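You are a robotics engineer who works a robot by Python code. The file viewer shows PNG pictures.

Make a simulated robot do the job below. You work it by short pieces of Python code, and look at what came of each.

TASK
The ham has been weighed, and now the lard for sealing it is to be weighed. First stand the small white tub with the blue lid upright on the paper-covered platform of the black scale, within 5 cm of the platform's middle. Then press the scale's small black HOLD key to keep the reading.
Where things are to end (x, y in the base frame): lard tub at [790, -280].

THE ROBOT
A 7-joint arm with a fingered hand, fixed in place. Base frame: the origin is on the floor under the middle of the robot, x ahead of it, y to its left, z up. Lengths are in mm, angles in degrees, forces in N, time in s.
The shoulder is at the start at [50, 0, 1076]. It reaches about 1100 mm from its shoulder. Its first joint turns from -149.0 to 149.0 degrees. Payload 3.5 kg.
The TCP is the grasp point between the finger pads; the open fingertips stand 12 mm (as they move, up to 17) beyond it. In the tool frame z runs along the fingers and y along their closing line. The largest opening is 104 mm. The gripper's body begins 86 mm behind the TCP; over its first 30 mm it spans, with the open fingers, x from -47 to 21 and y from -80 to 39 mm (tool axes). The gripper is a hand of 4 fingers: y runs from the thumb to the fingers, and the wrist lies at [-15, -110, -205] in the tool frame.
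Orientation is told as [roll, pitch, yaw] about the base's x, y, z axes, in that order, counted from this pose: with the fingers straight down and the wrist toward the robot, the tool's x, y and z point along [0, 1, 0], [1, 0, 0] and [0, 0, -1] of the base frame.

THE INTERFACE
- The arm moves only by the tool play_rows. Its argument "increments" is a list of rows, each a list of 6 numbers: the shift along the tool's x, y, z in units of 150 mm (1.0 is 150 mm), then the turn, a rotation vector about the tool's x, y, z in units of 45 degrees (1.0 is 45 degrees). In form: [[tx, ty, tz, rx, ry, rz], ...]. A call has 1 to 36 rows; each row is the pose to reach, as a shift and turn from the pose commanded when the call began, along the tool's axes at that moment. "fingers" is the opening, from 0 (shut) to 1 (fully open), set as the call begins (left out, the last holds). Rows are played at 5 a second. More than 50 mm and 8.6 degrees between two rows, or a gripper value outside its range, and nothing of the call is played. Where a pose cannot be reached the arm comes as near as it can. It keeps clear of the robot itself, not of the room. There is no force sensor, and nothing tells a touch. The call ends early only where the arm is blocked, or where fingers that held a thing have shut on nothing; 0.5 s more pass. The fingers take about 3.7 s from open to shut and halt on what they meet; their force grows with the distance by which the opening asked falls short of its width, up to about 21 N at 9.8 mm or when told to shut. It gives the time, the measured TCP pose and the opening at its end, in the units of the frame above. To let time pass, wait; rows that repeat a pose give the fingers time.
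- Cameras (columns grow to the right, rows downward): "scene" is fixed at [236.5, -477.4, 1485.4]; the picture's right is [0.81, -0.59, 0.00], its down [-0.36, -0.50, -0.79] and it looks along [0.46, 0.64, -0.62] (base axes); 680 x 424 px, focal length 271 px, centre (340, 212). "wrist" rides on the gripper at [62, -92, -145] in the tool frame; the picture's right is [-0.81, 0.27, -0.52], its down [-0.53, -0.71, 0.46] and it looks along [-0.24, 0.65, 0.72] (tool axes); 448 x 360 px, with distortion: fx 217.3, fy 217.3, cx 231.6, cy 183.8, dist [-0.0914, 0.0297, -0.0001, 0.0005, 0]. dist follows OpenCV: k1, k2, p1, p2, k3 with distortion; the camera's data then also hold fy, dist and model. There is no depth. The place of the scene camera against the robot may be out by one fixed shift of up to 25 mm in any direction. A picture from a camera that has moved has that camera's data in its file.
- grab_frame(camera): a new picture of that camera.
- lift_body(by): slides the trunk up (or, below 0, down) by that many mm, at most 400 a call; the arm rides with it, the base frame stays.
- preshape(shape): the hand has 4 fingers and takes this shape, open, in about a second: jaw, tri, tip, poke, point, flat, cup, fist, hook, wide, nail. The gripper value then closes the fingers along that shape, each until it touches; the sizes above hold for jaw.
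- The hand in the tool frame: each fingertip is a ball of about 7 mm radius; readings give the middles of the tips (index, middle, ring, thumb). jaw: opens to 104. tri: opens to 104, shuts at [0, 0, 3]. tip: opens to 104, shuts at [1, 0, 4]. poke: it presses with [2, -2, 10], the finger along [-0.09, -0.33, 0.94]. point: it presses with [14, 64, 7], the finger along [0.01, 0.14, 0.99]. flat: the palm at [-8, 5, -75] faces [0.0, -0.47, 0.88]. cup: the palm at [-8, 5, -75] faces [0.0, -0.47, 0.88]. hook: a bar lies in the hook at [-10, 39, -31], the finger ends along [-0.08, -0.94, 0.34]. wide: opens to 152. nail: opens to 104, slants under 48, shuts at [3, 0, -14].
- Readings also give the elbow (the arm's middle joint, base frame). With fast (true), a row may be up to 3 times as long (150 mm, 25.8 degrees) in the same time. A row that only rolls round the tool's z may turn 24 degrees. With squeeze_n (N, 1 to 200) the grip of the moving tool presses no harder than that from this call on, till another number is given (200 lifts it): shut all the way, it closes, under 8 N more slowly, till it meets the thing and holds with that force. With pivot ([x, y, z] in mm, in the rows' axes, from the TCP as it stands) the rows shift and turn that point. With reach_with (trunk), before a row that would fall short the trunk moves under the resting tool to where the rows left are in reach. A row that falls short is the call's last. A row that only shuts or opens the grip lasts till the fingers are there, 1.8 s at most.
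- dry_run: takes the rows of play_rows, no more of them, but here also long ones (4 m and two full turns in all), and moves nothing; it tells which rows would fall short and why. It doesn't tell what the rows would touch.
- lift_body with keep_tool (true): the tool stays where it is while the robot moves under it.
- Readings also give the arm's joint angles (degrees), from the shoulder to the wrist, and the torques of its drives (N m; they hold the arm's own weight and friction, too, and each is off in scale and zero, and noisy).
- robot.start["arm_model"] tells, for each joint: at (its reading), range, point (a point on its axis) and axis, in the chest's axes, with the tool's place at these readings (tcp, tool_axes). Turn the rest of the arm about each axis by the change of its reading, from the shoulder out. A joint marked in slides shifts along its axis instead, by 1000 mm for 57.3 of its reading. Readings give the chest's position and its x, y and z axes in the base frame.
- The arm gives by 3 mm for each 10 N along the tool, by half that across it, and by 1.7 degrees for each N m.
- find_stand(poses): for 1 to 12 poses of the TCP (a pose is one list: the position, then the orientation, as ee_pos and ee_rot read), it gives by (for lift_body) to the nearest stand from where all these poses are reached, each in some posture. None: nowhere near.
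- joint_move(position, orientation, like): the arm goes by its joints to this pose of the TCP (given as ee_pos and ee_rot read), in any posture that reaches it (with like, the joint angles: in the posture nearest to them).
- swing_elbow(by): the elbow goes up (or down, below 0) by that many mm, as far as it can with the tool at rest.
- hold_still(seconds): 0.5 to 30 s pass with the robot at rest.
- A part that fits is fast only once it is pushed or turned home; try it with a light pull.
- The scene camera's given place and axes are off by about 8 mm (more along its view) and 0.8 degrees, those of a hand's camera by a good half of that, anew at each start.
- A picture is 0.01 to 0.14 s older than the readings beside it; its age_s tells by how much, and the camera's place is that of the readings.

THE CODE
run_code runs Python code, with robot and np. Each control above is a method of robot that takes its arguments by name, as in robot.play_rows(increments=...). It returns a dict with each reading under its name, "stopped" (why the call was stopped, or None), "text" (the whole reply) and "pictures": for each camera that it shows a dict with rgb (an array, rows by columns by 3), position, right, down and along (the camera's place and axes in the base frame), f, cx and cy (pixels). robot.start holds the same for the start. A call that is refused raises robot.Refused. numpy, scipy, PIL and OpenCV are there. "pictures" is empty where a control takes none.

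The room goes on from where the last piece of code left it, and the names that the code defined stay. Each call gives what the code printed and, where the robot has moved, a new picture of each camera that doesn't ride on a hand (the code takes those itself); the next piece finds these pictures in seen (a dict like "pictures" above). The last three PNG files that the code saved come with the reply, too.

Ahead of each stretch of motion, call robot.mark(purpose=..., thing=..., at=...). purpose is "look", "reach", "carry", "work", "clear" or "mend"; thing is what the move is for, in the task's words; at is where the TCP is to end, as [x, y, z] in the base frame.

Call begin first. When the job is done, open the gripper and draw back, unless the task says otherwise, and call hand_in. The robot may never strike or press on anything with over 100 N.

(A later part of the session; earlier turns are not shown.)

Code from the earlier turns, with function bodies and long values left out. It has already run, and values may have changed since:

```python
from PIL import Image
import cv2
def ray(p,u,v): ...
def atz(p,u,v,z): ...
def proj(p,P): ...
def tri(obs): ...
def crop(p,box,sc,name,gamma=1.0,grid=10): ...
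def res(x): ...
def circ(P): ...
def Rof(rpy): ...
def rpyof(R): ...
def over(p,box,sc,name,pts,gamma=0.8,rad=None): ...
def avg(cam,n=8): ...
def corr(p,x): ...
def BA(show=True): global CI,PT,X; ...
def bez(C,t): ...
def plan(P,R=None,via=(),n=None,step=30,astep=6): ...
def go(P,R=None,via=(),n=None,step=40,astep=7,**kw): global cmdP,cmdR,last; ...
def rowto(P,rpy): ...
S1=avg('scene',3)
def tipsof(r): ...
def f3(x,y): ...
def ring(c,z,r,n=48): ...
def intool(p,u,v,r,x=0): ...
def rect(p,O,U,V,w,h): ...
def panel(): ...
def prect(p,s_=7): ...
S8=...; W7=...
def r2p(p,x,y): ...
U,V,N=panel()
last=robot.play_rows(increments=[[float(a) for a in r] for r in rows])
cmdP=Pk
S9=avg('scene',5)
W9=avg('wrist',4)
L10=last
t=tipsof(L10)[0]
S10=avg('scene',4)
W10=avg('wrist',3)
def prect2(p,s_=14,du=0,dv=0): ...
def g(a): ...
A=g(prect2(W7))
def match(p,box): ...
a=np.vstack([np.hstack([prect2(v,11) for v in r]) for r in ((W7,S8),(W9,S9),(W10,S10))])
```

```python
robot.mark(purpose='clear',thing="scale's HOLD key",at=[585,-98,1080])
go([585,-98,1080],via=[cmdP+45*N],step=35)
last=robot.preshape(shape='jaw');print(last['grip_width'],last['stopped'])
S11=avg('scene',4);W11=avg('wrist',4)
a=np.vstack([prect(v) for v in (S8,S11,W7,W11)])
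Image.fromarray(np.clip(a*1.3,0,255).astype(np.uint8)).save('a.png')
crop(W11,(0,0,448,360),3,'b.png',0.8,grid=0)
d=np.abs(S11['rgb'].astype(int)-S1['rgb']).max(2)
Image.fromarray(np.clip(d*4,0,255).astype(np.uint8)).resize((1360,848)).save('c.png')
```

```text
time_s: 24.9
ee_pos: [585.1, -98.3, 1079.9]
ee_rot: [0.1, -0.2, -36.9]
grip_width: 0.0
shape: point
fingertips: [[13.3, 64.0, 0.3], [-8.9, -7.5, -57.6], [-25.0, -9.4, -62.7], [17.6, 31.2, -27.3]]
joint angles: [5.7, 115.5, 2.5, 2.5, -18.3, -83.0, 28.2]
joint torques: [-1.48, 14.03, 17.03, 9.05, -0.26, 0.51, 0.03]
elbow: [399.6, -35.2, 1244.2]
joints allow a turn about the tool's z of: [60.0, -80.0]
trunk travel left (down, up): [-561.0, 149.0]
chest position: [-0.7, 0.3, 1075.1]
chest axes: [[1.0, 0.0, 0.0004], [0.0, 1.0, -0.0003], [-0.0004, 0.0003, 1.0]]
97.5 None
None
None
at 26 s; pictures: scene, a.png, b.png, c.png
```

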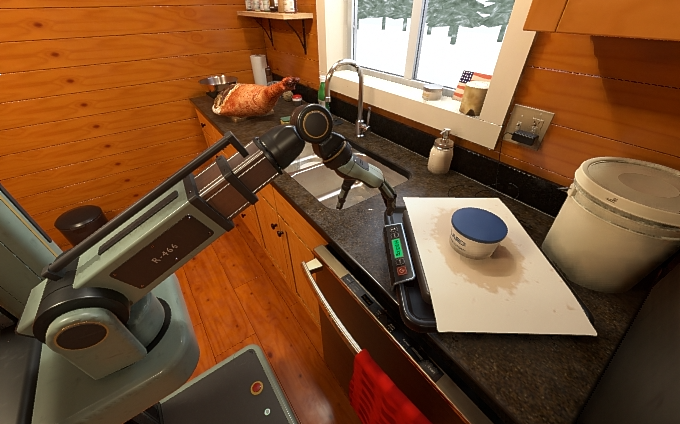

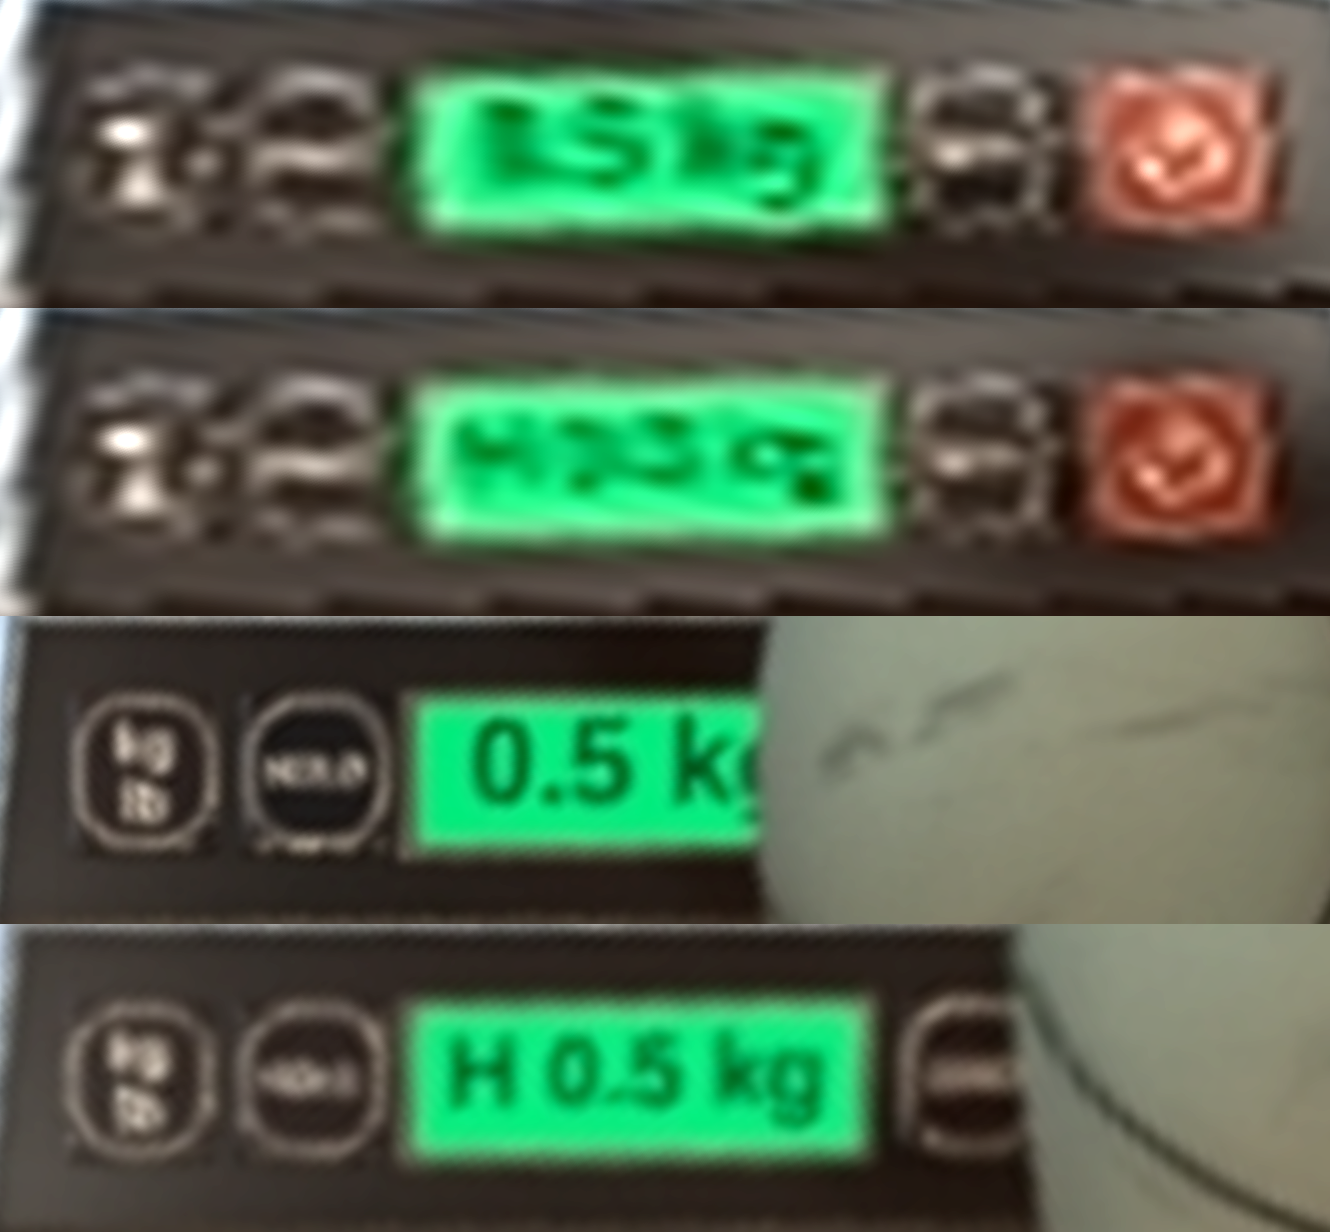

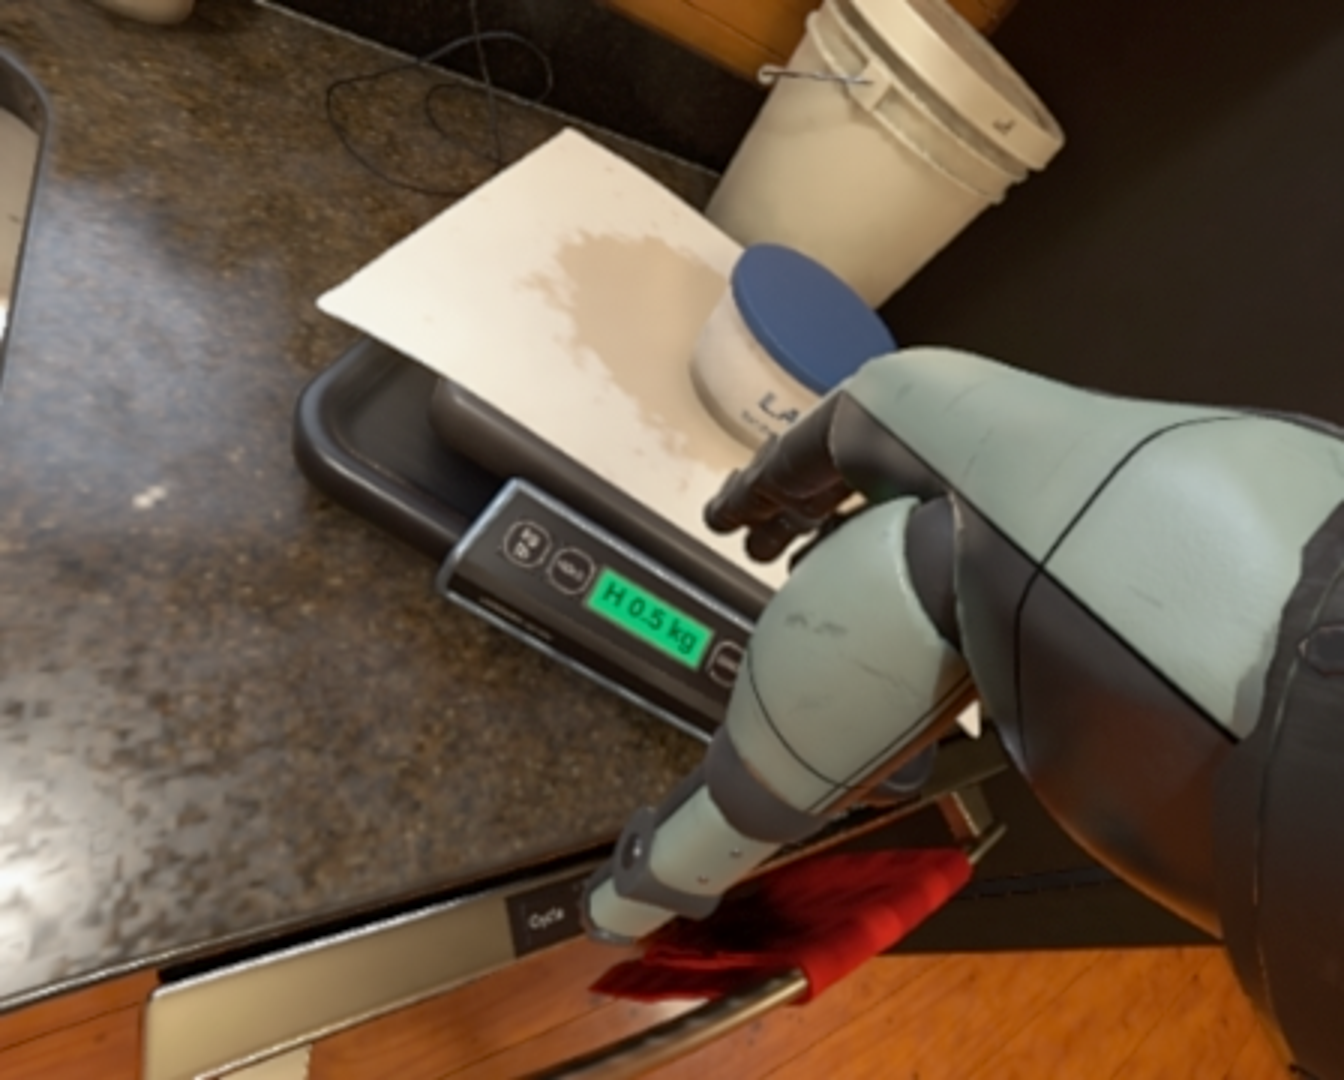

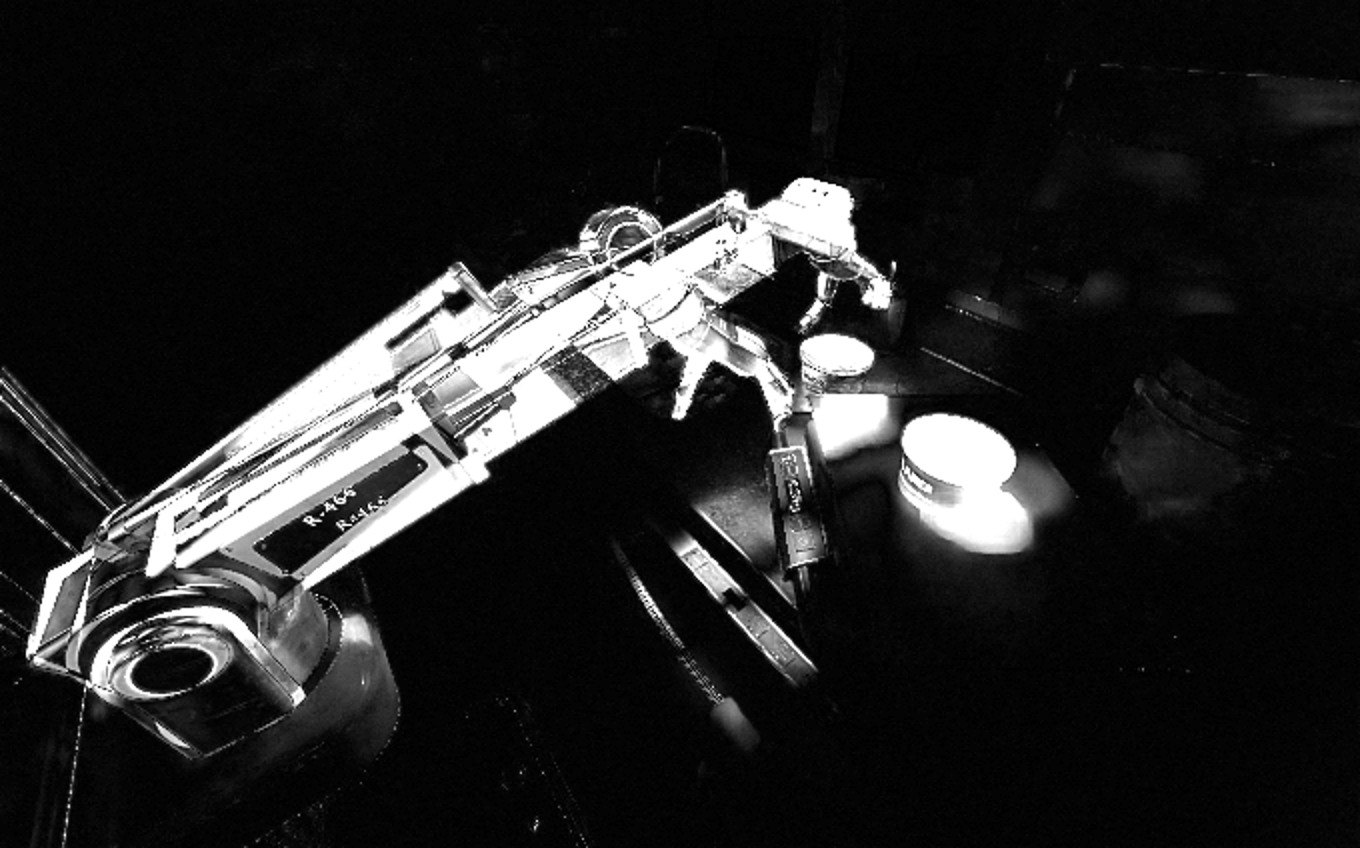

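Request:
hand_in()

```text
Handed in.
```

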